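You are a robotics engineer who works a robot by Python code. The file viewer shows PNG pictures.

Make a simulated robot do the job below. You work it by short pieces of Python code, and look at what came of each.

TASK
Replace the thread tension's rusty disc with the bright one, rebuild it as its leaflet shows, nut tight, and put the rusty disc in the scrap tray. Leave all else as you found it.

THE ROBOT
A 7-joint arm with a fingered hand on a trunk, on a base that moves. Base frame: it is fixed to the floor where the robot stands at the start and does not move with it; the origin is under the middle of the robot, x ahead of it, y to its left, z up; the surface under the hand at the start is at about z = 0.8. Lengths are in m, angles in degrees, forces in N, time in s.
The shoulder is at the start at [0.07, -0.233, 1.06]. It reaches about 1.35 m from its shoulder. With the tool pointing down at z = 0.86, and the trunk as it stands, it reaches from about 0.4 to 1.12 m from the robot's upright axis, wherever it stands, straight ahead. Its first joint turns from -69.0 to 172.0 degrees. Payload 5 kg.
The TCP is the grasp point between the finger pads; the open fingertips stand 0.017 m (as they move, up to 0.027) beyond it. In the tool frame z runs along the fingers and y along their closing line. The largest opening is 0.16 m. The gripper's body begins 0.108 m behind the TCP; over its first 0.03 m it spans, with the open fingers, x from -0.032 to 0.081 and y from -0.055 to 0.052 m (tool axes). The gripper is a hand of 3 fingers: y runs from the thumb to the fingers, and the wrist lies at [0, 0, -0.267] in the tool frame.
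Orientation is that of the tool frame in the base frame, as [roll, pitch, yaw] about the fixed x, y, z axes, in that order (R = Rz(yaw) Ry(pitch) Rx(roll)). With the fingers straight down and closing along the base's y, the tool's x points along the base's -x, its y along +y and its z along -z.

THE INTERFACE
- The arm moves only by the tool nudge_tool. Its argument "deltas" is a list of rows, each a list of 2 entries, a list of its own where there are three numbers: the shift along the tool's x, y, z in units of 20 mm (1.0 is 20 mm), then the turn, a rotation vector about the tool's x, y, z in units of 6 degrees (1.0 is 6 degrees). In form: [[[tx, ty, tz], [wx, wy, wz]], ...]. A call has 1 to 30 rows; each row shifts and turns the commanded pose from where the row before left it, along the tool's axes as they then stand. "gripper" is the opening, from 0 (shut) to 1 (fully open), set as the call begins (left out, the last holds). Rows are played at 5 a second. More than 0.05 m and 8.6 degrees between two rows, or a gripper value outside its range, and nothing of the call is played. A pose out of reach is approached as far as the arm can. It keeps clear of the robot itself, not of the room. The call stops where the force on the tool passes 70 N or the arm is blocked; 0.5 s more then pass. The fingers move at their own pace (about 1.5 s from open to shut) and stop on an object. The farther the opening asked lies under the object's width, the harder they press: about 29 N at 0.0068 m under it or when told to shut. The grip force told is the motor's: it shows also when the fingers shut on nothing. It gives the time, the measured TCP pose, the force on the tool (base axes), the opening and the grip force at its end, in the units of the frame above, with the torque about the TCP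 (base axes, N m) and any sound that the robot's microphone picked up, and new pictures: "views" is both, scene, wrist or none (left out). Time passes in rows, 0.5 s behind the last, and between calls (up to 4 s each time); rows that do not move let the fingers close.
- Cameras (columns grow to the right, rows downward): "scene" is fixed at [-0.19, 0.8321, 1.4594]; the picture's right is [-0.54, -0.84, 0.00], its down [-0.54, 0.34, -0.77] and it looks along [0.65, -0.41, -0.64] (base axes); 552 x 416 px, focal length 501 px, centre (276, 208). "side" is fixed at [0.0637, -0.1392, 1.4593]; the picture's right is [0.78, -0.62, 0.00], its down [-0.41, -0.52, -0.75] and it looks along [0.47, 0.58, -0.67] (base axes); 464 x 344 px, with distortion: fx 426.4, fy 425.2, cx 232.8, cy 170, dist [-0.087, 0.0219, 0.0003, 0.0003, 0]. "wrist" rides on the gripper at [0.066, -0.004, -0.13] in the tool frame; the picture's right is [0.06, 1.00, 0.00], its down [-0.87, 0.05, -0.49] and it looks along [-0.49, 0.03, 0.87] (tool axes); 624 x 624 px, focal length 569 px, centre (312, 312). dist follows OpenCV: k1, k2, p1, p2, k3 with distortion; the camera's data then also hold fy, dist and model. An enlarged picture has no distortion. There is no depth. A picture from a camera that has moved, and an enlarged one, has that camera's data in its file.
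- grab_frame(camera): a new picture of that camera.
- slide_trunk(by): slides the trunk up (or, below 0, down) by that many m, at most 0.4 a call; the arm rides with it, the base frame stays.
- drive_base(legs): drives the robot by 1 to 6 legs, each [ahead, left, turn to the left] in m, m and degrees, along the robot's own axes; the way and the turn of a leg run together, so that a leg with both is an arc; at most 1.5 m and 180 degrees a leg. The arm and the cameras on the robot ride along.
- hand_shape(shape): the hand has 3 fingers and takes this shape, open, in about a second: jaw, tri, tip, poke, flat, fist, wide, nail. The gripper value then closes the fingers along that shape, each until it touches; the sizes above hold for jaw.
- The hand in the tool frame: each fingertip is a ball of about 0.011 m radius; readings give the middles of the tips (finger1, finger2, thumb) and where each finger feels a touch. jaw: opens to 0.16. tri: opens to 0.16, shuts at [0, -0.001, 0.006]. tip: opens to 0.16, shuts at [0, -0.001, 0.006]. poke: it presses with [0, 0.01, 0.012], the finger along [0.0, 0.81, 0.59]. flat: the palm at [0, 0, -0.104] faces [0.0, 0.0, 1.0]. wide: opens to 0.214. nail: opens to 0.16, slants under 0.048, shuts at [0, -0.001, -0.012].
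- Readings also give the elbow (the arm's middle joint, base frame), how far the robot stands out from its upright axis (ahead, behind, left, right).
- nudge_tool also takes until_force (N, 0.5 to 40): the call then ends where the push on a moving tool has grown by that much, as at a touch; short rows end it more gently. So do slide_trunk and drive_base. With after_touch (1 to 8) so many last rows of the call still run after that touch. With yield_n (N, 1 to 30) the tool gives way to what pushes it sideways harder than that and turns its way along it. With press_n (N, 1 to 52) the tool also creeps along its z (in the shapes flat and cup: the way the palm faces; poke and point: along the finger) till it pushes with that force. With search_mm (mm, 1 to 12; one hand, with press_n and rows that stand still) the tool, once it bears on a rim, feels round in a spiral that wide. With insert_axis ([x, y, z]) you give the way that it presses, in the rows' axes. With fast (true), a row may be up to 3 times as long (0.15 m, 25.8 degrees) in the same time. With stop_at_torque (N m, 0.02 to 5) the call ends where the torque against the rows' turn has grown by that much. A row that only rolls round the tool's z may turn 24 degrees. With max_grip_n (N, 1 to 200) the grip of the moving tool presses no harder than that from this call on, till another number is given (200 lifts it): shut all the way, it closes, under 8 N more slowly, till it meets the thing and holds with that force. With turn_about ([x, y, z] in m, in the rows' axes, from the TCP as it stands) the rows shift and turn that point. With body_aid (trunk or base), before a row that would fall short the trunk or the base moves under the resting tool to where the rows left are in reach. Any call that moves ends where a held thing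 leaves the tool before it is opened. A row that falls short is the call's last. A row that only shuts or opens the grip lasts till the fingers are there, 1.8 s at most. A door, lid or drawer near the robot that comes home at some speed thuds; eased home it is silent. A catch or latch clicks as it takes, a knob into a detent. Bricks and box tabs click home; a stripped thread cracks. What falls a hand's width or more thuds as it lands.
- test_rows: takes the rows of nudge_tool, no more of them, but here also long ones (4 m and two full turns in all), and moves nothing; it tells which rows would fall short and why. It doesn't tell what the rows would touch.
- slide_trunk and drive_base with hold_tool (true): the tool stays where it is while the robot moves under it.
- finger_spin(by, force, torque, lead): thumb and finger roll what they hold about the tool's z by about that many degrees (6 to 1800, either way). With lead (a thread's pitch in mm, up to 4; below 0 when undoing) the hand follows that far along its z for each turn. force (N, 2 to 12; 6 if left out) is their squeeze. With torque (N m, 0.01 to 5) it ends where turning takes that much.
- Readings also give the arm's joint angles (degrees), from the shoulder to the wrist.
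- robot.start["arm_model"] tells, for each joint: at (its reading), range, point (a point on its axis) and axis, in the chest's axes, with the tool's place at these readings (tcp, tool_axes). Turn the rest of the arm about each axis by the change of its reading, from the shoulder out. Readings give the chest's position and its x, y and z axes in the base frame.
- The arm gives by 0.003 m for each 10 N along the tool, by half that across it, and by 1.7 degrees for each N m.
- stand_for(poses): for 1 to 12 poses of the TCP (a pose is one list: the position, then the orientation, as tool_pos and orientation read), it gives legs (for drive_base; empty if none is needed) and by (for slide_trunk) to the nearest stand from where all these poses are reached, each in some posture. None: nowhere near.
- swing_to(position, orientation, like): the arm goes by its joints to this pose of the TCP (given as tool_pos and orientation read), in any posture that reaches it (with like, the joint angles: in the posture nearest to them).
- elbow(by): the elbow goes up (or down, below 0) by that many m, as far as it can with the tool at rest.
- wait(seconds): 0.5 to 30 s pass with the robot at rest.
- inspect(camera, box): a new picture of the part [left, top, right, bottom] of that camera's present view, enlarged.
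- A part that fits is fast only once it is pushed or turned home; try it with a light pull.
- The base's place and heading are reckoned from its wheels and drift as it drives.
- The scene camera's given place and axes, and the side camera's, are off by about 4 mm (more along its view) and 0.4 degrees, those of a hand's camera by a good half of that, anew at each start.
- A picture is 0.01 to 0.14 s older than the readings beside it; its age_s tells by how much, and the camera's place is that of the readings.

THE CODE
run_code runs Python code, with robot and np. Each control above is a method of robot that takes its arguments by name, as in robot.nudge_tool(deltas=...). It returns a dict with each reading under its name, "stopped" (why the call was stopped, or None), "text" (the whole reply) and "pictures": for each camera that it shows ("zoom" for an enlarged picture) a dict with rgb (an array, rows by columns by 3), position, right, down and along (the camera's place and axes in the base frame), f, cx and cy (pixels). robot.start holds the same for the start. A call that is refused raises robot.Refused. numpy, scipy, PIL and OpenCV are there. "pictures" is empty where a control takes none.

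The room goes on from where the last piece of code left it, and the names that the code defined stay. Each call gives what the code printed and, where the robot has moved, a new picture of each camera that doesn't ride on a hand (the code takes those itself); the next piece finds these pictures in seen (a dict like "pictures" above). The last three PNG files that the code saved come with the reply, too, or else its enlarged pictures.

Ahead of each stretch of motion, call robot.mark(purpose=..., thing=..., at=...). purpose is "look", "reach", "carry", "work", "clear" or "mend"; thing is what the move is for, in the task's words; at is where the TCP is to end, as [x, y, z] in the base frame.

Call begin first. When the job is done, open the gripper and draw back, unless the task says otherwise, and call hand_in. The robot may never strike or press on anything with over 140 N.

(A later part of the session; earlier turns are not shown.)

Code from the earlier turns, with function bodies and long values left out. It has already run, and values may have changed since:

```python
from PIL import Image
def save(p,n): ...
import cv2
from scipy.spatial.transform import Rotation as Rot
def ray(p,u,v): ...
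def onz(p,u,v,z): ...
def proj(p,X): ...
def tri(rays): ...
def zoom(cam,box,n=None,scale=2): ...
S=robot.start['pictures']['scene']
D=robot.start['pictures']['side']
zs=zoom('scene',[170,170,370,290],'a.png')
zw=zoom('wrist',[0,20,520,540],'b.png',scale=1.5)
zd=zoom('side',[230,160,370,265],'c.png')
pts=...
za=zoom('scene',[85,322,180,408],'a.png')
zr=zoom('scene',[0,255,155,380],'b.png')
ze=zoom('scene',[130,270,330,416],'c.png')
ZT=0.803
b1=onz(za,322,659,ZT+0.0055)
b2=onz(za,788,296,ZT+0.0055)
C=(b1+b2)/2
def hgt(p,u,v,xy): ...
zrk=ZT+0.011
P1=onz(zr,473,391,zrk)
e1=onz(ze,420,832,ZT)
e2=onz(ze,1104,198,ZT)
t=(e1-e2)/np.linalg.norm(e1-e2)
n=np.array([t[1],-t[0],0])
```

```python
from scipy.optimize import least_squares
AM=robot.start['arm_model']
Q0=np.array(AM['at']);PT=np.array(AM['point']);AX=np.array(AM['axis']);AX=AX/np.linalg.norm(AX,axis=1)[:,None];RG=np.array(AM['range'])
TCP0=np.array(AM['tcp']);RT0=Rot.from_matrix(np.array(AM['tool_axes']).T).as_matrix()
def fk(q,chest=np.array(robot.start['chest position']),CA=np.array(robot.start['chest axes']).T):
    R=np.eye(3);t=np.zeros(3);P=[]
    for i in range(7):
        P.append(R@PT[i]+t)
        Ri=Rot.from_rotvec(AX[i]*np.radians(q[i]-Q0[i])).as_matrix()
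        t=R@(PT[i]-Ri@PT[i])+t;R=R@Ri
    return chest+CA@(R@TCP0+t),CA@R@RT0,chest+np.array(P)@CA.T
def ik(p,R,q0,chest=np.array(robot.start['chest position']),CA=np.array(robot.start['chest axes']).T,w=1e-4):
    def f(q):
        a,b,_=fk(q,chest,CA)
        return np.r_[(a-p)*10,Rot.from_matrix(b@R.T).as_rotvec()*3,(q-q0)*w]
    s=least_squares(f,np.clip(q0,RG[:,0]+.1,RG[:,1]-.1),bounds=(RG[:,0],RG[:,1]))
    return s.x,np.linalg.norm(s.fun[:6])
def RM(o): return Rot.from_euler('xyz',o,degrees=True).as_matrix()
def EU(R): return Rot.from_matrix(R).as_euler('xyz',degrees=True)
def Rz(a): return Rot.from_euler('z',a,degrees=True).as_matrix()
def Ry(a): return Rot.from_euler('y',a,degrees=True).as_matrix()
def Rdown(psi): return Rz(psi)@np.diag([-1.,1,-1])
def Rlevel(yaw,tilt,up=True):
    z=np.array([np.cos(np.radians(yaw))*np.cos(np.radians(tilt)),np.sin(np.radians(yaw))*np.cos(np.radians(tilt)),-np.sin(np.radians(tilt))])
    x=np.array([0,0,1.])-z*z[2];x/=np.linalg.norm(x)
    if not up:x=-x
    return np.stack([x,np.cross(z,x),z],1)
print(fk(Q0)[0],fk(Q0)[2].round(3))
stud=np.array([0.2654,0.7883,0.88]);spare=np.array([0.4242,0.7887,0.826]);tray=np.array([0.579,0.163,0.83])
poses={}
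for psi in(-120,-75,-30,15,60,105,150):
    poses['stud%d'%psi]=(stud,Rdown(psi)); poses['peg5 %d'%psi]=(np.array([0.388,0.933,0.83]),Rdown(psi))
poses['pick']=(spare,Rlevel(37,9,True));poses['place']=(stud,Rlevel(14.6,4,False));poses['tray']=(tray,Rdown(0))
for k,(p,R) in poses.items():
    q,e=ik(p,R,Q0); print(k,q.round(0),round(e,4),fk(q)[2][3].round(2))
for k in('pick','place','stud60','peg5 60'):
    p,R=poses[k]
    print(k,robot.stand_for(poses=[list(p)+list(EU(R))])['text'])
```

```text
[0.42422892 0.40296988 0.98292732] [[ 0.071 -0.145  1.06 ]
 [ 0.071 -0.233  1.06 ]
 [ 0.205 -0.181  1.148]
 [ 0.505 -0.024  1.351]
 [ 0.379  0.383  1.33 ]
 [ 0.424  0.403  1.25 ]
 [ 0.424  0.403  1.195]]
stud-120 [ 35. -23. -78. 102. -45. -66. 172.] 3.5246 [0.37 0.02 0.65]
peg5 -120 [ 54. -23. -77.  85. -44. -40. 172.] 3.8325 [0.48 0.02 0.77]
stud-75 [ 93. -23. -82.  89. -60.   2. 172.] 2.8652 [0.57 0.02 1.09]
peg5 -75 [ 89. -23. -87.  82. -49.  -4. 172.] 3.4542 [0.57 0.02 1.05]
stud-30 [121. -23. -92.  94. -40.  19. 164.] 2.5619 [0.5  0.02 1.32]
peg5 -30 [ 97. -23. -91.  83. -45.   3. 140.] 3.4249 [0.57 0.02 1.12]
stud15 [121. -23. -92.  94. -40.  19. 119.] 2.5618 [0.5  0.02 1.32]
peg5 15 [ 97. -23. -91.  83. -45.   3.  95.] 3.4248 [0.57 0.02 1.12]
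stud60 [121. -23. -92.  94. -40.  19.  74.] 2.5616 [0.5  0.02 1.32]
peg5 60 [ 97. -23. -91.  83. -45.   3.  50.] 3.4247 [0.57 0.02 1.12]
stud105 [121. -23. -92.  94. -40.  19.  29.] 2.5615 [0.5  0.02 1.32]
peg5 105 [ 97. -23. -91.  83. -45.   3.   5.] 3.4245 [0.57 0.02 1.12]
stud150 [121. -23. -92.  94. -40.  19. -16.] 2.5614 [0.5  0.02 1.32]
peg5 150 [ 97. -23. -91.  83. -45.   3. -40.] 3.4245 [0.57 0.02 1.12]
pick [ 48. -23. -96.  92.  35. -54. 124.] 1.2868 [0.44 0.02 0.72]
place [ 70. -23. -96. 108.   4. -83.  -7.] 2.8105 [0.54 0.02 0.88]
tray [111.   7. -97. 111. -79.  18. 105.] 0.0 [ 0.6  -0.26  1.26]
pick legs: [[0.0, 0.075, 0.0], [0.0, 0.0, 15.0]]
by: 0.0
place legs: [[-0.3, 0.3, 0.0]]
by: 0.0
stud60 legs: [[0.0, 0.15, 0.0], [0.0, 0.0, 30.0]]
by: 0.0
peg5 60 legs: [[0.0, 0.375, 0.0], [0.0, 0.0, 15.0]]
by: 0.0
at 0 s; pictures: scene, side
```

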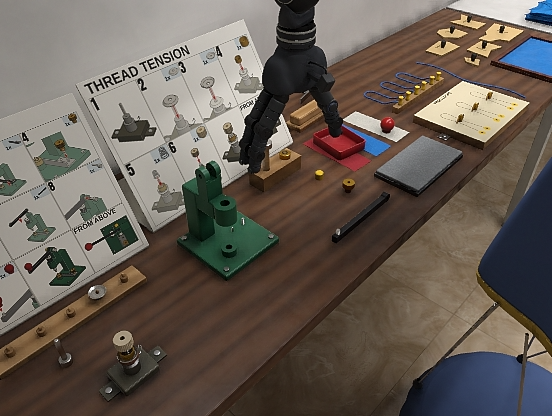

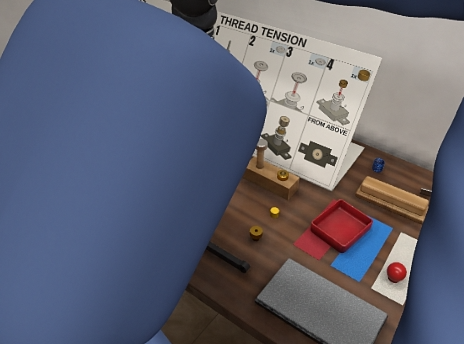

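```python
import time
def chest_of(x,y,h,dz=0): 
    return np.array([x,y,1.06+dz])+Rz(h)@np.array([0.0035,0,0]),Rz(h)
def ikm(p,R,q0,ch,CA,n=1):
    mid=RG.mean(1);half=(RG[:,1]-RG[:,0])/2
    def f(q):
        a,b,_=fk(q,ch,CA)
        u=(q-mid)/half; u[6]*=0.5
        return np.r_[(a-p)*100,Rot.from_matrix(b@R.T).as_rotvec()*30,0.05*u**3]
    s=least_squares(f,np.clip(q0,RG[:,0]+.1,RG[:,1]-.1),bounds=(RG[:,0],RG[:,1]),max_nfev=60)
    q=s.x;return q,np.linalg.norm(s.fun[:6])/10,np.minimum(q-RG[:,0],RG[:,1]-q)
t0=time.time()
for st in[(-0.2,0.45,40,0),(-0.3,0.55,30,0),(-0.4,0.55,15,0),(-0.4,0.6,30,0),(-0.35,0.6,15,0),(-0.3,0.55,30,0.1),(-0.3,0.55,30,-0.1)]:
    ch,CA=chest_of(*st);print(st)
    for k in('stud60','peg5 60','tray','pick','place'):
        p,R=poses[k]
        q,e,m=ikm(p,R,np.array([100,10,-80,90,-50,20,60.]) if k[:2] not in('pi','pl') else np.array([30,10,-60,90,0,-20,90. if k=='pick' else -90]),ch,CA)
        print('  ',k,q.round(0),round(e,3),m.min().round(0),fk(q,ch,CA)[2][3].round(2))
print(time.time()-t0)
```

```text
(-0.2, 0.45, 40, 0)
   stud60 [ 130.   25. -115.  126.  -63.   26.   79.] 0.0 18.0 [0.45 0.42 1.39]
   peg5 60 [ 122.   16. -121.  100.  -63.   26.   61.] 0.0 21.0 [0.45 0.53 1.33]
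   tray [ 21. 121. -34. 119. -68.  20.  58.] 0.0 16.0 [ 0.27 -0.11  1.32]
   pick [  2.   0. -29. 142.  56. -51.  48.] 0.0 2.0 [0.04 0.37 0.5 ]
   place [  -7.  -23.  -54.  140.   72.   -2. -156.] 0.0 0.0 [-0.19  0.48  0.56]
(-0.3, 0.55, 30, 0)
   stud60 [ 130.   28. -118.  123.  -64.   26.   62.] 0.0 20.0 [0.34 0.38 1.38]
   peg5 60 [ 121.   15. -122.   96.  -64.   28.   48.] 0.0 20.0 [0.35 0.52 1.33]
   tray [ 145.   77. -147.   90.  -84.   11.   38.] 0.732 0.0 [ 0.24 -0.03  1.16]
   pick [ 10.  28. -30. 138.  28. -59.  99.] 0.0 6.0 [0.11 0.23 0.57]
   place [ -10.  -23.  -42.  144.   58.  -20. -155.] 0.087 0.0 [-0.29  0.57  0.56]
(-0.4, 0.55, 15, 0)
   stud60 [ 127.   12. -118.  104.  -62.   30.   45.] 0.0 22.0 [0.19 0.38 1.38]
   peg5 60 [ 117.   -5. -123.   71.  -65.   37.   30.] 0.0 18.0 [0.2  0.55 1.29]
   tray [ 122.   48. -137.   71.  -77.   27.   32.] 0.0 7.0 [0.17 0.04 1.25]
   pick [ 29.  26. -42. 121.   3. -53. 126.] 0.0 23.0 [0.06 0.2  0.63]
   place [   9.  -13.  -47.  132.   67.  -35. -143.] 0.0 10.0 [-0.21  0.52  0.53]
(-0.4, 0.6, 30, 0)
   stud60 [ 131.   34. -124.  117.  -68.   26.   48.] 0.0 16.0 [0.25 0.37 1.36]
   peg5 60 [ 120.   20. -126.   89.  -66.   29.   36.] 0.0 18.0 [0.27 0.53 1.31]
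   tray [ 140.   72. -147.   74.  -84.   15.   25.] 0.252 0.0 [0.17 0.05 1.19]
   pick [ 14.  44. -24. 131.   4. -52. 134.] 0.0 13.0 [0.08 0.17 0.67]
   place [  -3.  -23.  -22.  144.   48.  -36. -149.] 0.04 0.0 [-0.33  0.64  0.55]
(-0.35, 0.6, 15, 0)
   stud60 [ 128.   17. -117.  114.  -62.   28.   50.] 0.0 22.0 [0.24 0.38 1.39]
   peg5 60 [ 119.    2. -121.   85.  -63.   32.   38.] 0.0 21.0 [0.26 0.53 1.32]
   tray [ 127.   56. -137.   78.  -79.   22.   31.] 0.0 5.0 [0.17 0.03 1.24]
   pick [ 24.  31. -40. 129.   5. -54. 126.] 0.0 15.0 [0.07 0.19 0.62]
   place [   1.  -14.  -48.  141.   66.  -34. -150.] 0.0 3.0 [-0.23  0.56  0.52]
(-0.3, 0.55, 30, 0.1)
   stud60 [ 121.   27. -119.  124.  -64.   15.   63.] 0.0 20.0 [0.38 0.41 1.41]
   peg5 60 [ 112.   16. -121.   96.  -63.   19.   48.] 0.0 21.0 [0.38 0.53 1.35]
   tray [ 142.   82. -147.   94.  -84.    6.   39.] 0.175 0.0 [ 0.23 -0.05  1.22]
   pick [  3.  29. -32. 132.  29. -46. 101.] 0.0 12.0 [0.06 0.19 0.66]
   place [ -11.   -7.  -44.  139.   63.  -17. -137.] 0.0 5.0 [-0.24  0.43  0.61]
(-0.3, 0.55, 30, -0.1)
   stud60 [ 139.   27. -118.  120.  -66.   36.   59.] 0.0 18.0 [0.29 0.36 1.34]
   peg5 60 [ 129.   14. -124.   94.  -65.   36.   47.] 0.0 19.0 [0.31 0.51 1.3 ]
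   tray [ 150.   74. -147.   88.  -84.   15.   39.] 1.213 0.0 [ 0.24 -0.02  1.1 ]
   pick [ 22.  32. -31. 142.  24. -73. 107.] 0.0 2.0 [0.2  0.25 0.52]
   place [  12.  -23.  -49.  144.   84.  -18. -170.] 0.335 0.0 [-0.13  0.66  0.47]
4.536445140838623
at 0 s; pictures: none, as the robot has not moved
```

```python
def ikm(p,R,q0,ch,CA,zel=None):
    mid=RG.mean(1);half=(RG[:,1]-RG[:,0])/2
    def f(q):
        a,b,P=fk(q,ch,CA)
        u=(q-mid)/half; u[6]*=0.5
        return np.r_[(a-p)*100,Rot.from_matrix(b@R.T).as_rotvec()*30,0.05*u**3,0 if zel is None else 1*min(0,P[3][2]-zel)]
    s=least_squares(f,np.clip(q0,RG[:,0]+.1,RG[:,1]-.1),bounds=(RG[:,0],RG[:,1]),max_nfev=60)
    q=s.x;return q,np.linalg.norm(s.fun[:6])/10,np.minimum(q-RG[:,0],RG[:,1]-q)
t0=time.time()
for st in[(-0.4,0.55,10,0.25),(-0.45,0.6,5,0.25),(-0.35,0.6,10,0.3),(-0.35,0.5,15,0.3),(-0.4,0.65,0,0.2),(-0.4,0.7,0,0.3),(-0.45,0.55,15,0.15)]:
    ch,CA=chest_of(*st);print(st)
    for k in('stud60','peg5 60','tray','pick','place'):
        p,R=poses[k]
        lev=k[:2] in('pi','pl')
        q,e,m=ikm(p,R,np.array([100,10,-80,90,-50,20,60.]) if not lev else np.array([30,10,-60,90,0,-20,90. if k=='pick' else -90]),ch,CA,0.88 if lev else None)
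        P=fk(q,ch,CA)[2]
        print('  ',k,q.round(0),round(e,3),m.min().round(0),P[3].round(2),P[4].round(2))
print(time.time()-t0)
```

```text
(-0.4, 0.55, 10, 0.25)
   stud60 [ 104.    6. -118.   98.  -62.   10.   42.] 0.0 22.0 [0.25 0.4  1.43] [0.25 0.78 1.24]
   peg5 60 [  94.  -11. -117.   59.  -67.   17.   22.] 0.0 12.0 [0.22 0.56 1.33] [0.36 0.94 1.19]
   tray [  95.   44. -119.   64.  -69.   14.   31.] 0.0 15.0 [0.19 0.04 1.33] [0.57 0.18 1.19]
   pick [ 31.  28. -69. 102.  26. -29. 126.] 0.0 42.0 [0.02 0.15 0.88] [0.16 0.56 0.84]
   place [ 26.  13. -84. 111.  84. -33. -97.] 0.0 0.0 [-0.03  0.28  0.82] [-0.07  0.71  0.85]
(-0.45, 0.6, 5, 0.25)
   stud60 [ 103.    5. -118.   93.  -62.   12.   33.] 0.0 22.0 [0.19 0.41 1.42] [0.25 0.79 1.24]
   peg5 60 [  92.  -14. -117.   51.  -69.   19.   13.] 0.0 9.0 [0.16 0.59 1.32] [0.36 0.94 1.19]
   tray [  91.   31. -122.   41.  -69.   24.   19.] 0.0 15.0 [0.16 0.16 1.3 ] [0.57 0.2  1.18]
   pick [ 30.  25. -61.  97.  14. -24. 127.] 0.0 45.0 [-0.06  0.19  0.87] [0.16 0.56 0.85]
   place [ 35.  17. -91. 110.  81. -39. -86.] 0.0 3.0 [-0.03  0.27  0.86] [-0.07  0.7   0.84]
(-0.35, 0.6, 10, 0.3)
   stud60 [ 100.   10. -118.  107.  -62.    2.   45.] 0.0 22.0 [0.32 0.41 1.44] [0.26 0.79 1.24]
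   peg5 60 [  92.   -4. -116.   73.  -65.    9.   28.] 0.0 19.0 [0.3  0.55 1.36] [0.37 0.93 1.19]
   tray [  90.   52. -114.   70.  -67.    8.   30.] 0.0 17.0 [0.2  0.03 1.35] [0.57 0.17 1.19]
   pick [ 17.  28. -57. 105.  22. -23. 117.] 0.0 39.0 [-0.03  0.18  0.88] [0.15 0.56 0.85]
   place [ -24.  -13.  -28.  117.   18.   -8. -114.] 0.001 10.0 [-0.45  0.49  0.85] [-0.08  0.7   0.89]
(-0.35, 0.5, 15, 0.3)
   stud60 [  99.    6. -118.  100.  -62.    5.   48.] 0.0 22.0 [0.32 0.41 1.44] [0.26 0.79 1.24]
   peg5 60 [  90.   -9. -116.   62.  -67.   12.   28.] 0.0 14.0 [0.28 0.55 1.34] [0.37 0.93 1.19]
   tray [  90.   54. -114.   77.  -67.    5.   39.] 0.0 17.0 [ 0.24 -0.03  1.35] [0.57 0.17 1.19]
   pick [ 22.  24. -63. 101.  31. -27. 116.] 0.0 43.0 [0.04 0.15 0.88] [0.15 0.56 0.84]
   place [ 18.  10. -81. 106.  84. -25. -97.] 0.0 0.0 [-0.03  0.28  0.83] [-0.08  0.7   0.87]
(-0.4, 0.65, 0, 0.2)
   stud60 [ 109.    4. -117.  103.  -61.   13.   37.] 0.0 23.0 [0.21 0.41 1.43] [0.24 0.79 1.24]
   peg5 60 [  99.  -12. -117.   67.  -67.   19.   21.] 0.0 11.0 [0.21 0.57 1.33] [0.36 0.94 1.19]
   tray [  97.   32. -124.   51.  -70.   24.   21.] 0.0 14.0 [0.16 0.14 1.3 ] [0.57 0.2  1.18]
   pick [ 38.  30. -73. 107.  17. -29. 133.] 0.0 37.0 [-0.01  0.17  0.87] [0.16 0.55 0.85]
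   place [ 32.  17. -90. 120.  82. -38. -96.] 0.0 2.0 [-0.04  0.29  0.8 ] [-0.07  0.71  0.85]
(-0.4, 0.7, 0, 0.3)
   stud60 [  99.    9. -118.  103.  -62.    4.   32.] 0.0 22.0 [0.22 0.41 1.44] [0.26 0.79 1.24]
   peg5 60 [  90.   -7. -115.   68.  -67.    9.   17.] 0.0 16.0 [0.22 0.57 1.35] [0.37 0.94 1.19]
   tray [  87.   31. -119.   38.  -68.   22.   12.] 0.0 16.0 [0.17 0.21 1.32] [0.57 0.2  1.18]
   pick [ 20.  26. -53. 100.   7. -16. 122.] 0.0 44.0 [-0.13  0.24  0.88] [0.15 0.56 0.86]
   place [ 19.  24. -80. 115.  65. -27. -85.] 0.0 19.0 [-0.15  0.28  0.86] [-0.08  0.7   0.86]
(-0.45, 0.55, 15, 0.15)
   stud60 [ 113.   12. -120.   98.  -63.   19.   40.] 0.0 21.0 [0.2  0.4  1.41] [0.24 0.78 1.24]
   peg5 60 [ 102.   -5. -121.   59.  -68.   26.   22.] 0.0 16.0 [0.18 0.57 1.31] [0.35 0.94 1.18]
   tray [ 104.   46. -126.   59.  -72.   22.   28.] 0.0 12.0 [0.17 0.08 1.29] [0.56 0.19 1.18]
   pick [ 43.  36. -72. 107.  23. -38. 137.] 0.0 35.0 [0.08 0.14 0.87] [0.18 0.55 0.84]
   place [ -10.  -23.  -24.  122.   24.  -24. -126.] 0.0 0.0 [-0.44  0.55  0.7 ] [-0.08  0.72  0.87]
4.346900701522827
at 0 s; pictures: none, as the robot has not moved
```

```python
X,e=tri([ray(S,244,19),ray(D,382,57.5)]);print('leaflet top corner',X,e,(X-e1)@n)
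X2=onz(zd,668,207,ZT);print('leaflet foot',X2,(X2-e1)@n)
print('press corners',[onz(zs,*uv,ZT+0.002).round(3) for uv in[(38,490),(316,697),(602,480)]])
print('press top',hgt(zs,240,35,onz(zs,290,440,ZT+0.012)))
print('wire',[onz(za,*uv,z).round(4)-C for uv,z in[((616,320),0.834),((637,284),0.834),((641,227),0.848),((611,222),0.848)]])
for k in('pick','place','stud150','peg5 150','tray'):
    p,R=poses[k]
    ch,CA=chest_of(-0.40,0.70,3,0.29)
    lev=k[:2] in('pi','pl')
    q,e,m=ikm(p,R,np.array([100,10,-80,90,-50,20,0.]) if not lev else np.array([30,10,-60,90,0,-20,90. if k=='pick' else -90]),ch,CA,0.88 if lev else None)
    print(k,q.round(0),round(e,3),m.min().round(0))
zoom('scene',[230,0,360,180],'a.png')
```

```text
leaflet top corner [0.79396349 0.28918547 1.06503455] [np.float64(0.0021858869950653445), np.float64(0.002185886995065865)] 0.5123332326171486
leaflet foot [0.64841421 0.24535542 0.803     ] 0.3604324414363108
press corners [array([0.482, 0.625, 0.805]), array([0.349, 0.589, 0.805]), array([0.383, 0.461, 0.805])]
press top (np.float64(0.9826), np.float64(0.0036))
wire [array([ 0.00225646, -0.01390899,  0.0255    ]), array([ 0.00645646, -0.01880899,  0.0255    ]), array([ 0.00515646, -0.02150899,  0.0395    ]), array([ 0.00835646, -0.01800899,  0.0395    ])]
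pick [ 19.  29. -52. 102.   9. -18. 123.] 0.0 42.0
place [ 16.  25. -76. 117.  65. -27. -87.] 0.0 19.0
stud150 [ 101.   12. -119.  105.  -62.    4.  -56.] 0.0 22.0
peg5 150 [  92.   -4. -117.   72.  -65.   11.  -70.] 0.0 19.0
tray [  88.   37. -118.   43.  -68.   20.   14.] 0.0 16.0
at 0 s; pictures: a.png
```

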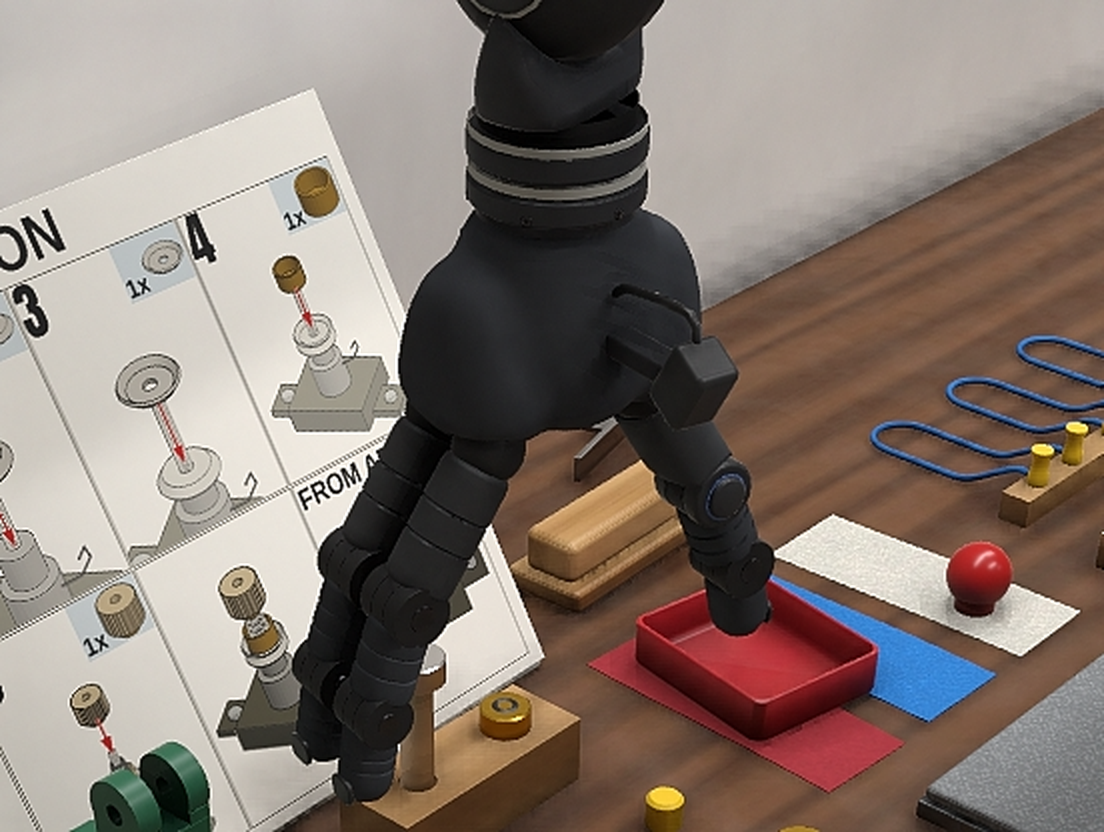

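```python
def brief(r):
    global last
    last=r
    print('stop:',r['stopped'],'| pos',r['tool_pos'],'ori',r['orientation'],'F',r['ft_force'],'T',r['wrist_torque'],'gap',r['finger_gap'],'grip',r['gripper_force'])
robot.mark(purpose='reach',thing='nut of the thread tension',at=[0.265,0.788,0.888])
r=robot.slide_trunk(by=0.29);brief(r)
r=robot.drive_base(legs=[[-0.40,0.70,0]]);print(r['text']);last=r
print({a:b for a,b in r['pictures']['scene'].items() if a!='rgb'})
```

```text
stop: None | pos [0.4266, 0.4041, 1.2694] ori [-180.0, 0.0, -180.0] F [-0.1, 0.3, -0.3] T [0.0, 0.02, 0.04] gap 0.1601 grip 0.1
clock: 13.0
tool_pos: [0.1101, 0.9398, 1.2711]
orientation: [180.0, -0.1, -179.3]
ft_force: [-0.3, -1.0, 0.7]
wrist_torque: [-0.03, 0.01, 0.02]
finger_gap: 0.16
gripper_force: 0.0
shape: jaw
fingertips: [[0.0154, 0.0907, 0.0068], [-0.0147, 0.0902, 0.0052], [-0.0003, -0.0923, 0.0053]]
touch: [[0.0208, 0.1005, 0.0039], -, -]
joint angles: [123.4, -18.0, -82.8, 93.0, -83.9, 31.2, 114.7]
elbow: [0.1908, 0.5175, 1.6368]
trunk travel left (down, up): [-0.737, 0.203]
robot x, y, heading: [-0.3146, 0.5349, 0.8]
stands out: [0.607, 0.28, 0.506, 0.32]
chest position: [-0.3062, 0.5342, 1.3462]
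chest axes: [[0.9999, 0.0123, -0.0037], [-0.0123, 0.9999, -0.0003], [0.0037, 0.0004, 1.0]]
stops so far: 1
stopped in leg 1: the robot was blocked (the scanner: something stands in an arm's way); the commanded pose is now the measured one
{'position': array([-0.19  ,  0.8321,  1.4594]), 'right': array([-0.5369, -0.8436,  0.    ]), 'down': array([-0.5416,  0.3447, -0.7667]), 'along': array([ 0.6468, -0.4117, -0.642 ]), 'f': 501.0, 'cx': 276.0, 'cy': 208.0, 'age_s': 0.035}
at 13 s; pictures: scene, side
```

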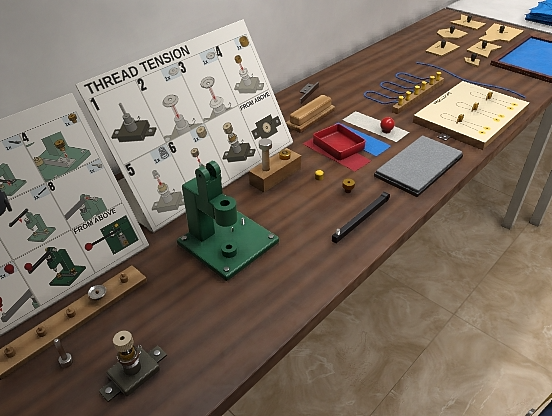

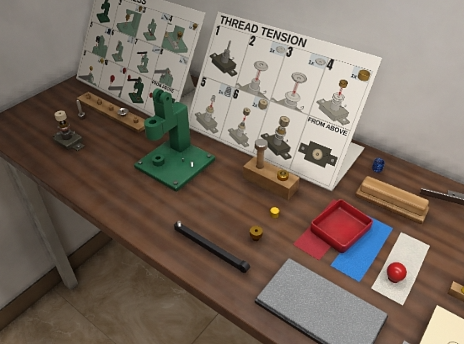

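```python
r=robot.grab_frame(camera='wrist'); save(r['pictures']['wrist'],'a.png');Ww=r['pictures']['wrist']
z1=zoom('side',[0,0,230,344],'b.png')
z2=zoom('side',[40,80,150,160],'c.png')
print('finger touch t',(np.array(last['tool_pos'])+RM(last['orientation'])@np.array([0.0208,0.1005,0.0039]))@t)
ch=np.array(last['chest position']);CA=np.array(last['chest axes']).T
for k in('pick','place','stud150','peg5 150','tray'):
    p,R=poses[k]
    lev=k[:2] in('pi','pl')
    for q0 in ([np.array([100,10,-80,90,-50,20,0.])] if not lev else [np.array([30,10,-60,90,0,-20,90. if k=='pick' else -90]),np.array([-20,-10,-20,110,10,-10,90. if k=='pick' else -110]),np.array([90,30,-120,110,60,-80,90. if k=='pick' else -20])]):
        q,e,m=ikm(p,R,q0,ch,CA,0.88 if lev else None)
        print(k,q.round(0),round(e,3),m.min().round(0),fk(q,ch,CA)[2][3].round(2))
```

```text
finger touch t 0.9840593096959724
pick [ 30.  19. -78. 102.  31. -28. 119.] 0.0 42.0 [0.04 0.15 0.88]
pick [ -9. -23. -11. 102. -24. -26.  70.] 0.0 0.0 [-0.29  0.53  0.83]
pick [  52.   19. -109.  100.   48.  -37.  136.] 0.0 36.0 [0.19 0.16 1.01]
place [ 22.   6. -94. 108.  84. -27. -98.] 0.0 0.0 [-0.03  0.28  0.82]
place [ -28.  -18.  -38.  113.   16.   -5. -122.] 0.0 5.0 [-0.46  0.5   0.87]
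place [ 22.   6. -94. 108.  84. -27. -98.] 0.0 0.0 [-0.03  0.28  0.82]
stud150 [ 100.   -7. -115.  100.  -63.    6.  -44.] 0.0 16.0 [0.31 0.41 1.43]
peg5 150 [  90.  -21. -113.   61.  -69.   11.  -65.] 0.0 2.0 [0.27 0.54 1.33]
tray [  93.   39. -117.   75.  -66.    9.   38.] 0.0 18.0 [ 0.23 -0.02  1.35]
at 13 s; pictures: a.png, b.png, c.png
```

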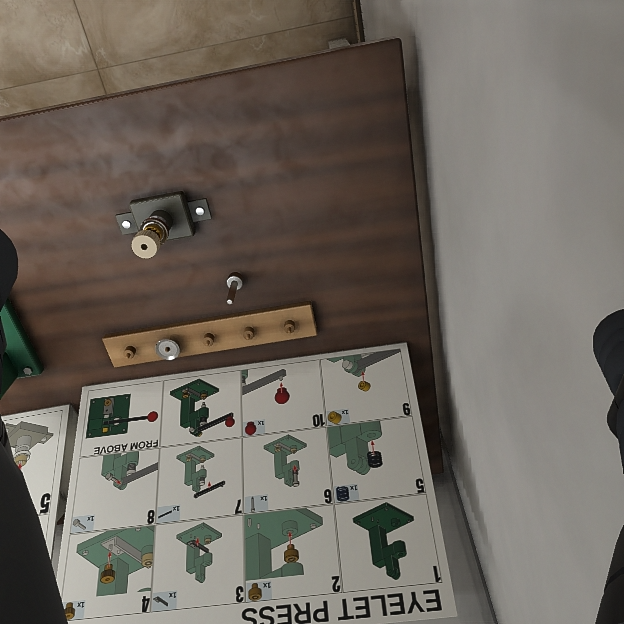

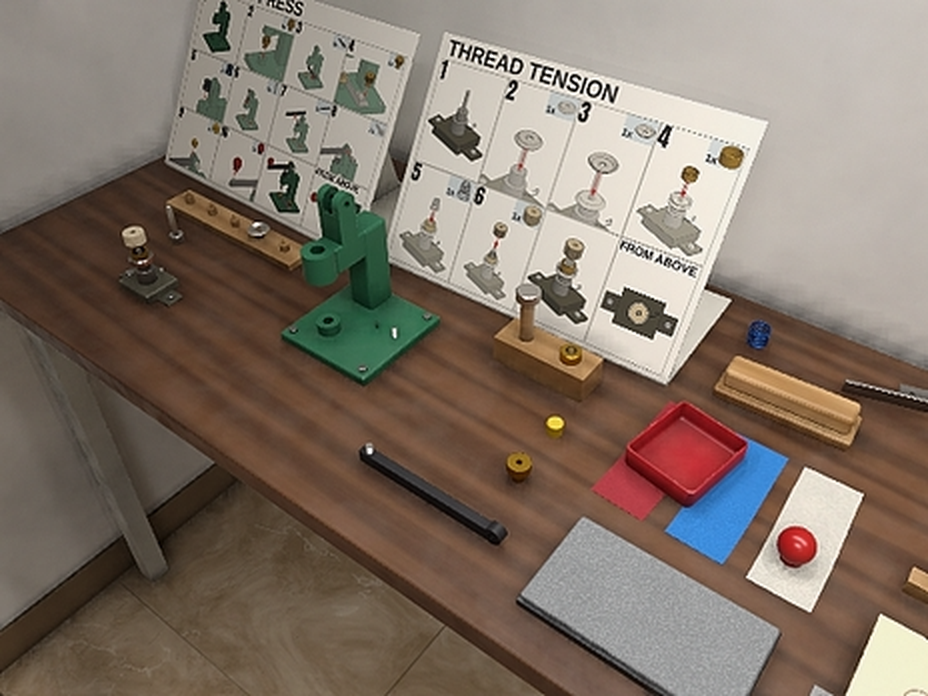

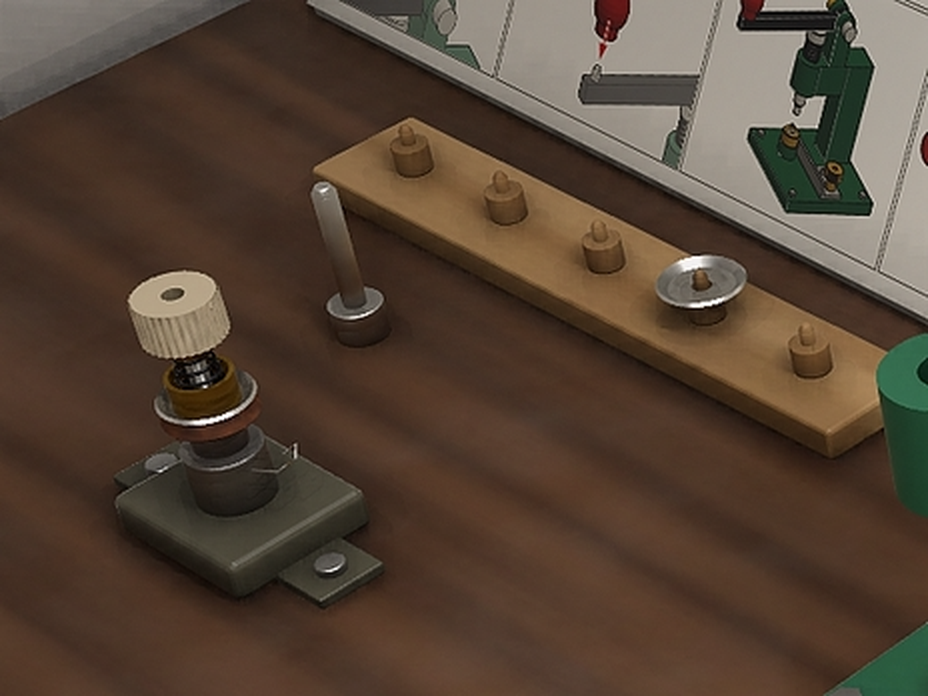

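```python
base=np.array([-0.3146,0.5349,0])
for (dn,dt,h,dz) in[(0,0,15,0.29),(-0.1,0,15,0.29),(-0.15,0,18,0.25),(-0.15,0.02,22,0.22),(-0.2,0.02,22,0.22),(-0.12,0.02,18,0.2),(-0.12,0.02,18,0.33)]:
    b=base+dn*n+dt*t
    ch,CA=chest_of(b[0],b[1],h,dz);print((dn,dt,h,dz),b.round(3))
    for k in('pick','place','stud150','peg5 150','tray'):
        p,R=poses[k]
        lev=k[:2] in('pi','pl')
        for q0 in ([np.array([100,10,-80,90,-50,20,0.])] if not lev else [np.array([30,10,-60,90,0,-20,90.])] if k=='pick' else [np.array([20,10,-80,110,70,-20,-90]),np.array([-20,-10,-30,110,10,-10,-110])]):
            q,e,m=ikm(p,R,q0,ch,CA,0.86 if lev else None)
            print('  ',k,q.round(0),round(e,3),m.min().round(0),fk(q,ch,CA)[2][3].round(2))
```

```text
(0, 0, 15, 0.29) [-0.315  0.535  0.   ]
   pick [ 16.  26. -60. 107.  31. -27. 112.] 0.0 37.0 [0.03 0.16 0.86]
   place [  13.   12.  -79.  113.   84.  -21. -101.] 0.0 0.0 [-0.03  0.29  0.81]
   place [ -24.  -15.  -33.  116.   26.   -4. -118.] 0.0 8.0 [-0.41  0.44  0.85]
   stud150 [ 101.    8. -118.  108.  -62.    3.  -38.] 0.0 22.0 [0.36 0.42 1.44]
   peg5 150 [  92.   -4. -115.   73.  -66.    9.  -57.] 0.0 18.0 [0.33 0.54 1.35]
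   tray [  92.   60. -113.   83.  -68.    4.   39.] 0.0 16.0 [ 0.24 -0.04  1.35]
(-0.1, 0, 15, 0.29) [-0.411  0.51   0.   ]
   pick [ 21.  23. -54.  97.  22. -24. 118.] 0.0 46.0 [-0.03  0.18  0.87]
   place [ 22.  12. -78. 105.  80. -29. -93.] 0.0 4.0 [-0.05  0.28  0.84]
   place [ -16.  -21.  -25.  110.   20.   -7. -118.] 0.0 2.0 [-0.44  0.48  0.84]
   stud150 [ 100.    8. -118.   95.  -62.    8.  -49.] 0.0 22.0 [0.26 0.4  1.43]
   peg5 150 [  90.   -9. -117.   52.  -68.   16.  -70.] 0.0 14.0 [0.21 0.57 1.33]
   tray [  91.   49. -115.   65.  -68.   11.   33.] 0.0 16.0 [0.2  0.02 1.34]
(-0.15, 0, 18, 0.25) [-0.46   0.497  0.   ]
   pick [ 27.  26. -55.  97.  21. -28. 124.] 0.0 47.0 [-0.01  0.17  0.86]
   place [ 30.  15. -79. 105.  84. -37. -93.] 0.0 0.0 [-0.02  0.28  0.84]
   place [ -10.  -23.  -20.  110.   21.  -12. -120.] 0.0 0.0 [-0.45  0.5   0.8 ]
   stud150 [ 102.   11. -118.   91.  -64.   12.  -52.] 0.0 20.0 [0.22 0.4  1.41]
   peg5 150 [  92.   -9. -120.   45.  -69.   23.  -74.] 0.0 14.0 [0.16 0.58 1.31]
   tray [  94.   47. -119.   58.  -69.   16.   30.] 0.0 15.0 [0.18 0.05 1.32]
(-0.15, 0.02, 22, 0.22) [-0.465  0.516 -0.   ]
   pick [ 25.  32. -52. 102.  21. -31. 126.] 0.0 42.0 [0.01 0.16 0.85]
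   place [ 26.  18. -72. 112.  84. -36. -98.] 0.0 0.0 [-0.03  0.29  0.8 ]
   place [ -10.  -23.  -16.  116.   21.  -16. -121.] 0.0 0.0 [-0.45  0.52  0.77]
   stud150 [ 106.   17. -120.   96.  -63.   13.  -50.] 0.0 21.0 [0.23 0.4  1.42]
   peg5 150 [  96.   -0. -121.   55.  -67.   22.  -70.] 0.0 17.0 [0.19 0.57 1.32]
   tray [  97.   54. -120.   60.  -71.   16.   29.] 0.0 13.0 [0.18 0.05 1.31]
(-0.2, 0.02, 22, 0.22) [-0.513  0.504 -0.   ]
   pick [ 29.  31. -52.  96.  18. -29. 129.] 0.0 43.0 [-0.02  0.17  0.86]
   place [ 34.  20. -77. 107.  84. -42. -91.] 0.0 0.0 [-0.01  0.28  0.84]
   place [  -5.  -23.  -13.  111.   21.  -17. -120.] 0.0 0.0 [-0.45  0.52  0.77]
   stud150 [ 104.   16. -119.   88.  -65.   15.  -57.] 0.0 19.0 [0.18 0.4  1.4 ]
   peg5 150 [  93.   -6. -125.   40.  -69.   29.  -78.] 0.0 15.0 [0.12 0.6  1.3 ]
   tray [  95.   47. -122.   46.  -71.   22.   24.] 0.0 13.0 [0.16 0.11 1.3 ]
(-0.12, 0.02, 18, 0.2) [-0.436  0.524 -0.   ]
   pick [ 32.  33. -63. 105.  25. -35. 128.] 0.0 39.0 [0.05 0.14 0.86]
   place [  25.   15.  -73.  115.   84.  -35. -103.] 0.0 0.0 [-0.03  0.3   0.77]
   place [ -13.  -23.  -22.  118.   23.  -17. -123.] 0.0 0.0 [-0.44  0.52  0.75]
   stud150 [ 108.   13. -120.   98.  -63.   14.  -48.] 0.0 21.0 [0.24 0.4  1.42]
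   peg5 150 [  98.   -4. -119.   59.  -68.   22.  -67.] 0.0 16.0 [0.21 0.56 1.32]
   tray [ 100.   52. -122.   65.  -71.   16.   32.] 0.0 13.0 [0.18 0.04 1.31]
(-0.12, 0.02, 18, 0.33) [-0.436  0.524 -0.   ]
   pick [ 14.  19. -40.  94.  14. -18. 112.] 0.0 42.0 [-0.1   0.22  0.87]
   place [ 11.  12. -62. 104.  66. -22. -91.] 0.0 18.0 [-0.15  0.28  0.85]
   place [ -10.  -10.  -28.  106.   30.   -8. -108.] 0.0 13.0 [-0.39  0.41  0.84]
   stud150 [  96.   13. -118.   93.  -63.    4.  -52.] 0.0 21.0 [0.26 0.41 1.43]
   peg5 150 [  86.   -5. -117.   50.  -67.   14.  -73.] 0.0 17.0 [0.2  0.57 1.34]
   tray [  85.   50. -112.   58.  -67.   11.   28.] 0.0 17.0 [0.2  0.05 1.35]
at 13 s; pictures: none, as the robot has not moved
```

```python
from scipy.interpolate import PchipInterpolator
from scipy.spatial.transform import Slerp
cmd=[np.array(last['tool_pos']),RM(last['orientation'])]
def sync(r=None):
    r=r or last; cmd[0]=np.array(r['tool_pos']);cmd[1]=RM(r['orientation'])
def rows_from(path,start=None):
    p,R=start or cmd;rows=[]
    for p2,R2 in path:
        rows.append([(R.T@(p2-p)/0.02).round(5).tolist(),(np.degrees(Rot.from_matrix(R.T@R2).as_rotvec())/6).round(5).tolist()]);p,R=p2,R2
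    return rows
def plan(way,v=0.04,w=7.5,start=None,ease=True,nmin=1):
    """smooth path through waypoints [(p,R),...]; v m/row, w deg/row at most"""
    p0,R0=start or cmd
    Ps=[np.array(p0,float)];Rs=[R0]
    for p,R in way: Ps.append(np.array(p,float));Rs.append(Rs[-1] if R is None else R)
    d=[max(np.linalg.norm(Ps[i+1]-Ps[i])/v,np.degrees(Rot.from_matrix(Rs[i].T@Rs[i+1]).magnitude())/w,1e-6) for i in range(len(way))]
    s=np.r_[0,np.cumsum(d)];f=PchipInterpolator(s,np.array(Ps));sl=Slerp(s,Rot.from_matrix(np.array(Rs)))
    N=max(nmin,int(np.ceil(s[-1])))
    while True:
        wt=np.ones(N)
        if ease and N>3:
            k=np.arange(N);wt=np.minimum(1,np.minimum((k+1)/2.5,(N-k)/2.5))
        u=np.minimum(np.cumsum(wt)/wt.sum()*s[-1],s[-1])
        path=[(f(x),sl(x).as_matrix()) for x in u]
        rows=rows_from(path,(p0,R0))
        if max(np.linalg.norm(r[0]) for r in rows)*0.02<=min(0.049,v*1.15) and max(np.linalg.norm(r[1]) for r in rows)*6<=min(8.5,w*1.12): return path
        N+=1
def run(path,views='none',**kw):
    global last
    for i in range(0,len(path),30):
        part=path[i:i+30]
        r=robot.nudge_tool(deltas=rows_from(part),views=views,**kw);last=r
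        if r['stopped'] or 'press_n' in kw or 'yield_n' in kw:
            sync(r);print(r['text'][r['text'].find('chest axes'):].split('\n',1)[-1])
            if r['stopped']: break
        else: cmd[0],cmd[1]=part[-1]
    brief(r);return r
def go(p,R=None,v=0.04,w=7.5,via=(),nmin=1,**kw): return run(plan(list(via)+[(p,R)],v,w,nmin=nmin),**kw)
RV=Rdown(150)
path=plan([((0.20,0.84,1.17),Rdown(60)),((0.265,0.788,1.0),RV)])
print(len(path),robot.test_rows(deltas=rows_from(path))['text'])
robot.mark(purpose='reach',thing='nut of the thread tension',at=[0.265,0.788,1.0])
r=run(path);print(r['text'])
```

```text
20 every row is in reach
fingertips at the last pose, as now bent (base frame): [[0.233, 0.704, 0.994], [0.207, 0.719, 0.994], [0.311, 0.869, 0.995]]
stop: None | pos [0.2651, 0.7895, 1.0001] ori [179.8, -0.1, -30.3] F [-0.6, 0.6, 0.1] T [0.01, 0.05, -0.01] gap 0.1597 grip 0.0
clock: 17.8
tool_pos: [0.2651, 0.7895, 1.0001]
orientation: [179.8, -0.1, -30.3]
ft_force: [-0.6, 0.6, 0.1]
wrist_torque: [0.01, 0.05, -0.01]
finger_gap: 0.1597
gripper_force: 0.0
shape: jaw
fingertips: [[0.0152, 0.0903, 0.0063], [-0.0147, 0.0902, 0.0052], [-0.0003, -0.0923, 0.0053]]
joint angles: [123.0, -11.1, -123.0, 105.5, -44.4, 21.7, -33.4]
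elbow: [0.2257, 0.4475, 1.6267]
joints allow a turn about the tool's z of: [210.0, -90.0]
trunk travel left (down, up): [-0.737, 0.203]
robot x, y, heading: [-0.3146, 0.5349, 0.8]
stands out: [0.664, 0.28, 0.346, 0.315]
chest position: [-0.3047, 0.5337, 1.3457]
chest axes: [[0.9999, 0.0123, -0.0044], [-0.0123, 0.9999, 0.0005], [0.0044, -0.0004, 1.0]]
stops so far: 1
at 18 s; pictures: scene, side
```

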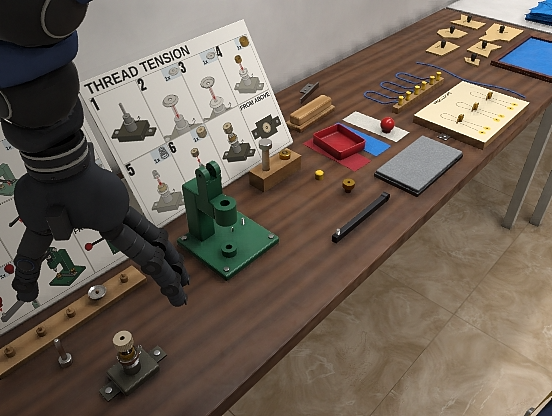

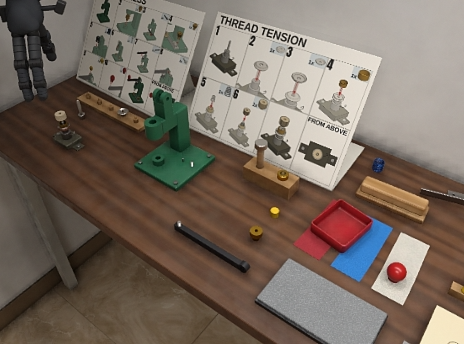

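```python
r=robot.drive_base(legs=[[-0.09,-0.012,15]],hold_tool=True);print(r['text'])
if not r['stopped']:
    r=robot.hand_shape(shape='tip');print(r['text'])
last=r;sync()
W1=robot.grab_frame(camera='wrist')['pictures']['wrist'];save(W1,'a.png')
zoom('scene',[0,140,220,330],'b.png')
```

```text
clock: 20.5
tool_pos: [0.2645, 0.7915, 1.0004]
orientation: [180.0, -0.1, -29.7]
ft_force: [0.0, -0.5, -0.3]
wrist_torque: [0.02, 0.02, 0.02]
finger_gap: 0.1597
gripper_force: 0.0
shape: jaw
fingertips: [[0.0152, 0.0903, 0.0063], [-0.0147, 0.0902, 0.0052], [-0.0003, -0.0923, 0.0053]]
joint angles: [121.6, 2.4, -131.9, 102.8, -44.9, 22.5, -36.6]
elbow: [0.2026, 0.4399, 1.6213]
trunk travel left (down, up): [-0.737, 0.203]
robot x, y, heading: [-0.3967, 0.5087, 15.7]
stands out: [0.799, 0.28, 0.28, 0.324]
chest position: [-0.3907, 0.5082, 1.3476]
chest axes: [[0.9615, 0.2749, -0.0046], [-0.2749, 0.9615, 0.0015], [0.0048, -0.0002, 1.0]]
stops so far: 1
clock: 21.4
tool_pos: [0.2646, 0.7913, 1.0006]
orientation: [180.0, -0.2, -29.7]
ft_force: [-0.1, 0.9, 0.3]
wrist_torque: [-0.03, -0.01, 0.02]
finger_gap: 0.1597
gripper_force: 0.0
shape: tip
fingertips: [[0.0152, 0.0903, 0.0063], [-0.0147, 0.0902, 0.0052], [-0.0003, -0.0923, 0.0053]]
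joint angles: [121.7, 2.4, -131.9, 102.9, -44.9, 22.4, -36.6]
elbow: [0.2026, 0.4399, 1.6213]
trunk travel left (down, up): [-0.737, 0.203]
robot x, y, heading: [-0.3965, 0.5087, 15.6]
stands out: [0.799, 0.28, 0.28, 0.324]
chest position: [-0.3902, 0.5083, 1.3476]
chest axes: [[0.9615, 0.2746, -0.0048], [-0.2746, 0.9616, 0.0015], [0.0051, -0.0001, 1.0]]
stops so far: 1
at 21 s; pictures: scene, side, a.png, b.png
```

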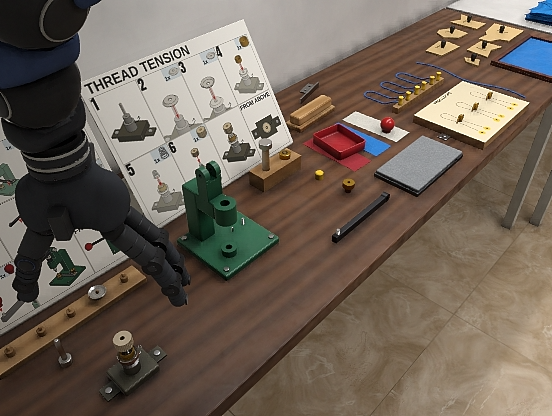

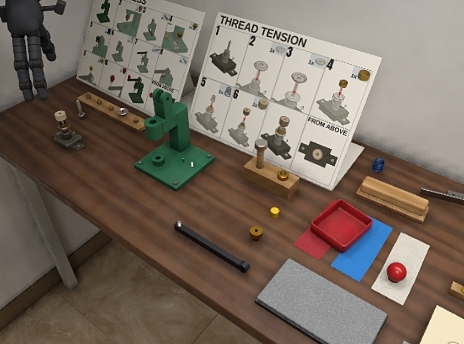

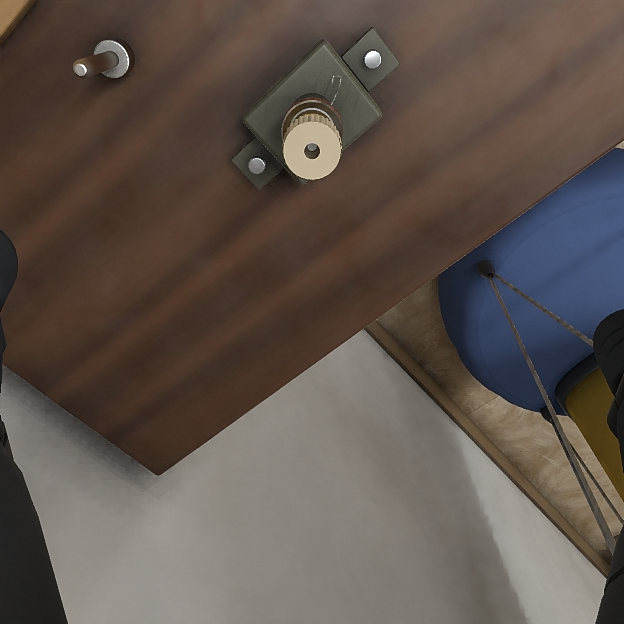

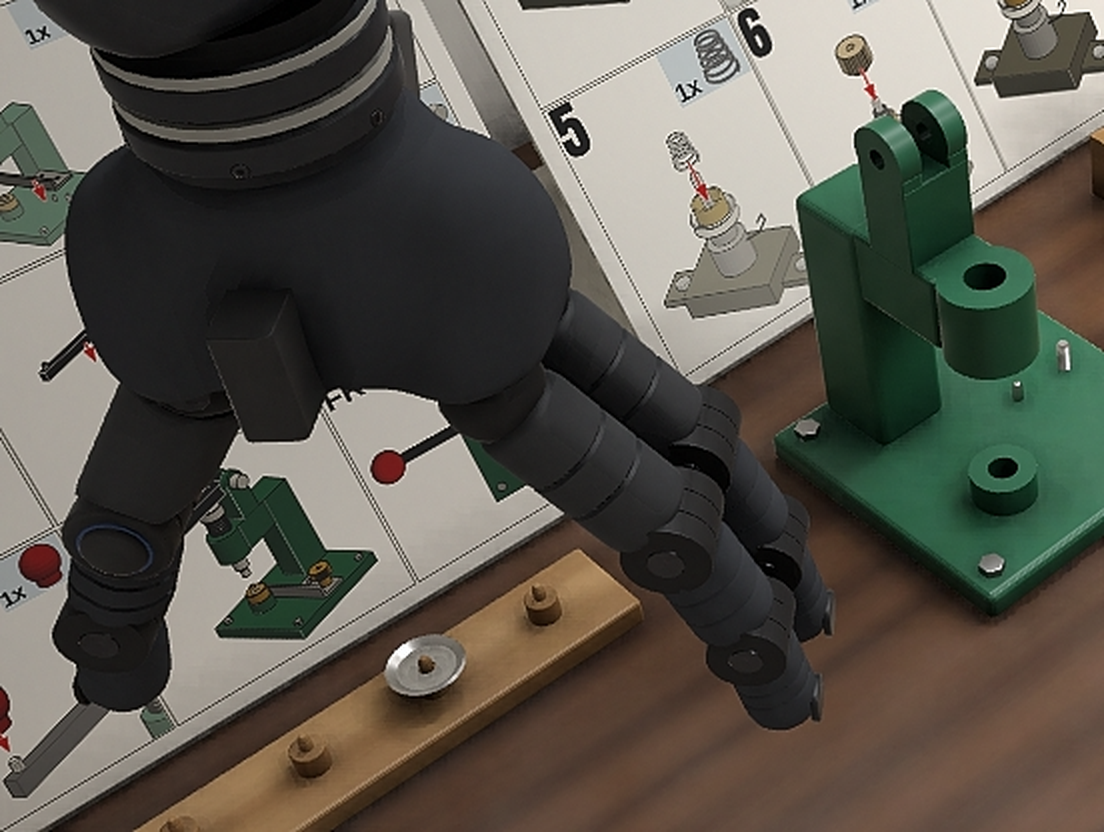

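```python
w1=zoom('wrist',[225,15,405,195],'a.png',scale=1.6)
s1=zoom('scene',[85,322,180,408],None)
d1=zoom('side',[45,103,97,157],'b.png')
print({a:b for a,b in w1.items() if a!='rgb'})
print(onz(W1,312,151,0.888),onz(W1,257,165,0.8085),onz(W1,372.5,59.5,0.8085))
print('edge',onz(W1,158,475,ZT),onz(W1,620,144,ZT))
```

```text
{'position': array([0.3215, 0.7623, 1.129 ]), 'right': array([-0.4404, -0.8977, -0.0013]), 'down': array([-0.784 ,  0.3839,  0.4878]), 'along': array([-0.4374,  0.2159, -0.873 ]), 'f': 3157.4400000000005, 'cx': 482.56000000000006, 'cy': 1647.36, 'age_s': 0.045}
[0.2700837  0.78788674 0.888     ] [0.25975879 0.82759787 0.8085    ] [0.28135217 0.74765912 0.8085    ]
edge [0.08011186 1.01521227 0.803     ] [0.179169   0.63958927 0.803     ]
at 21 s; pictures: a.png, b.png
```

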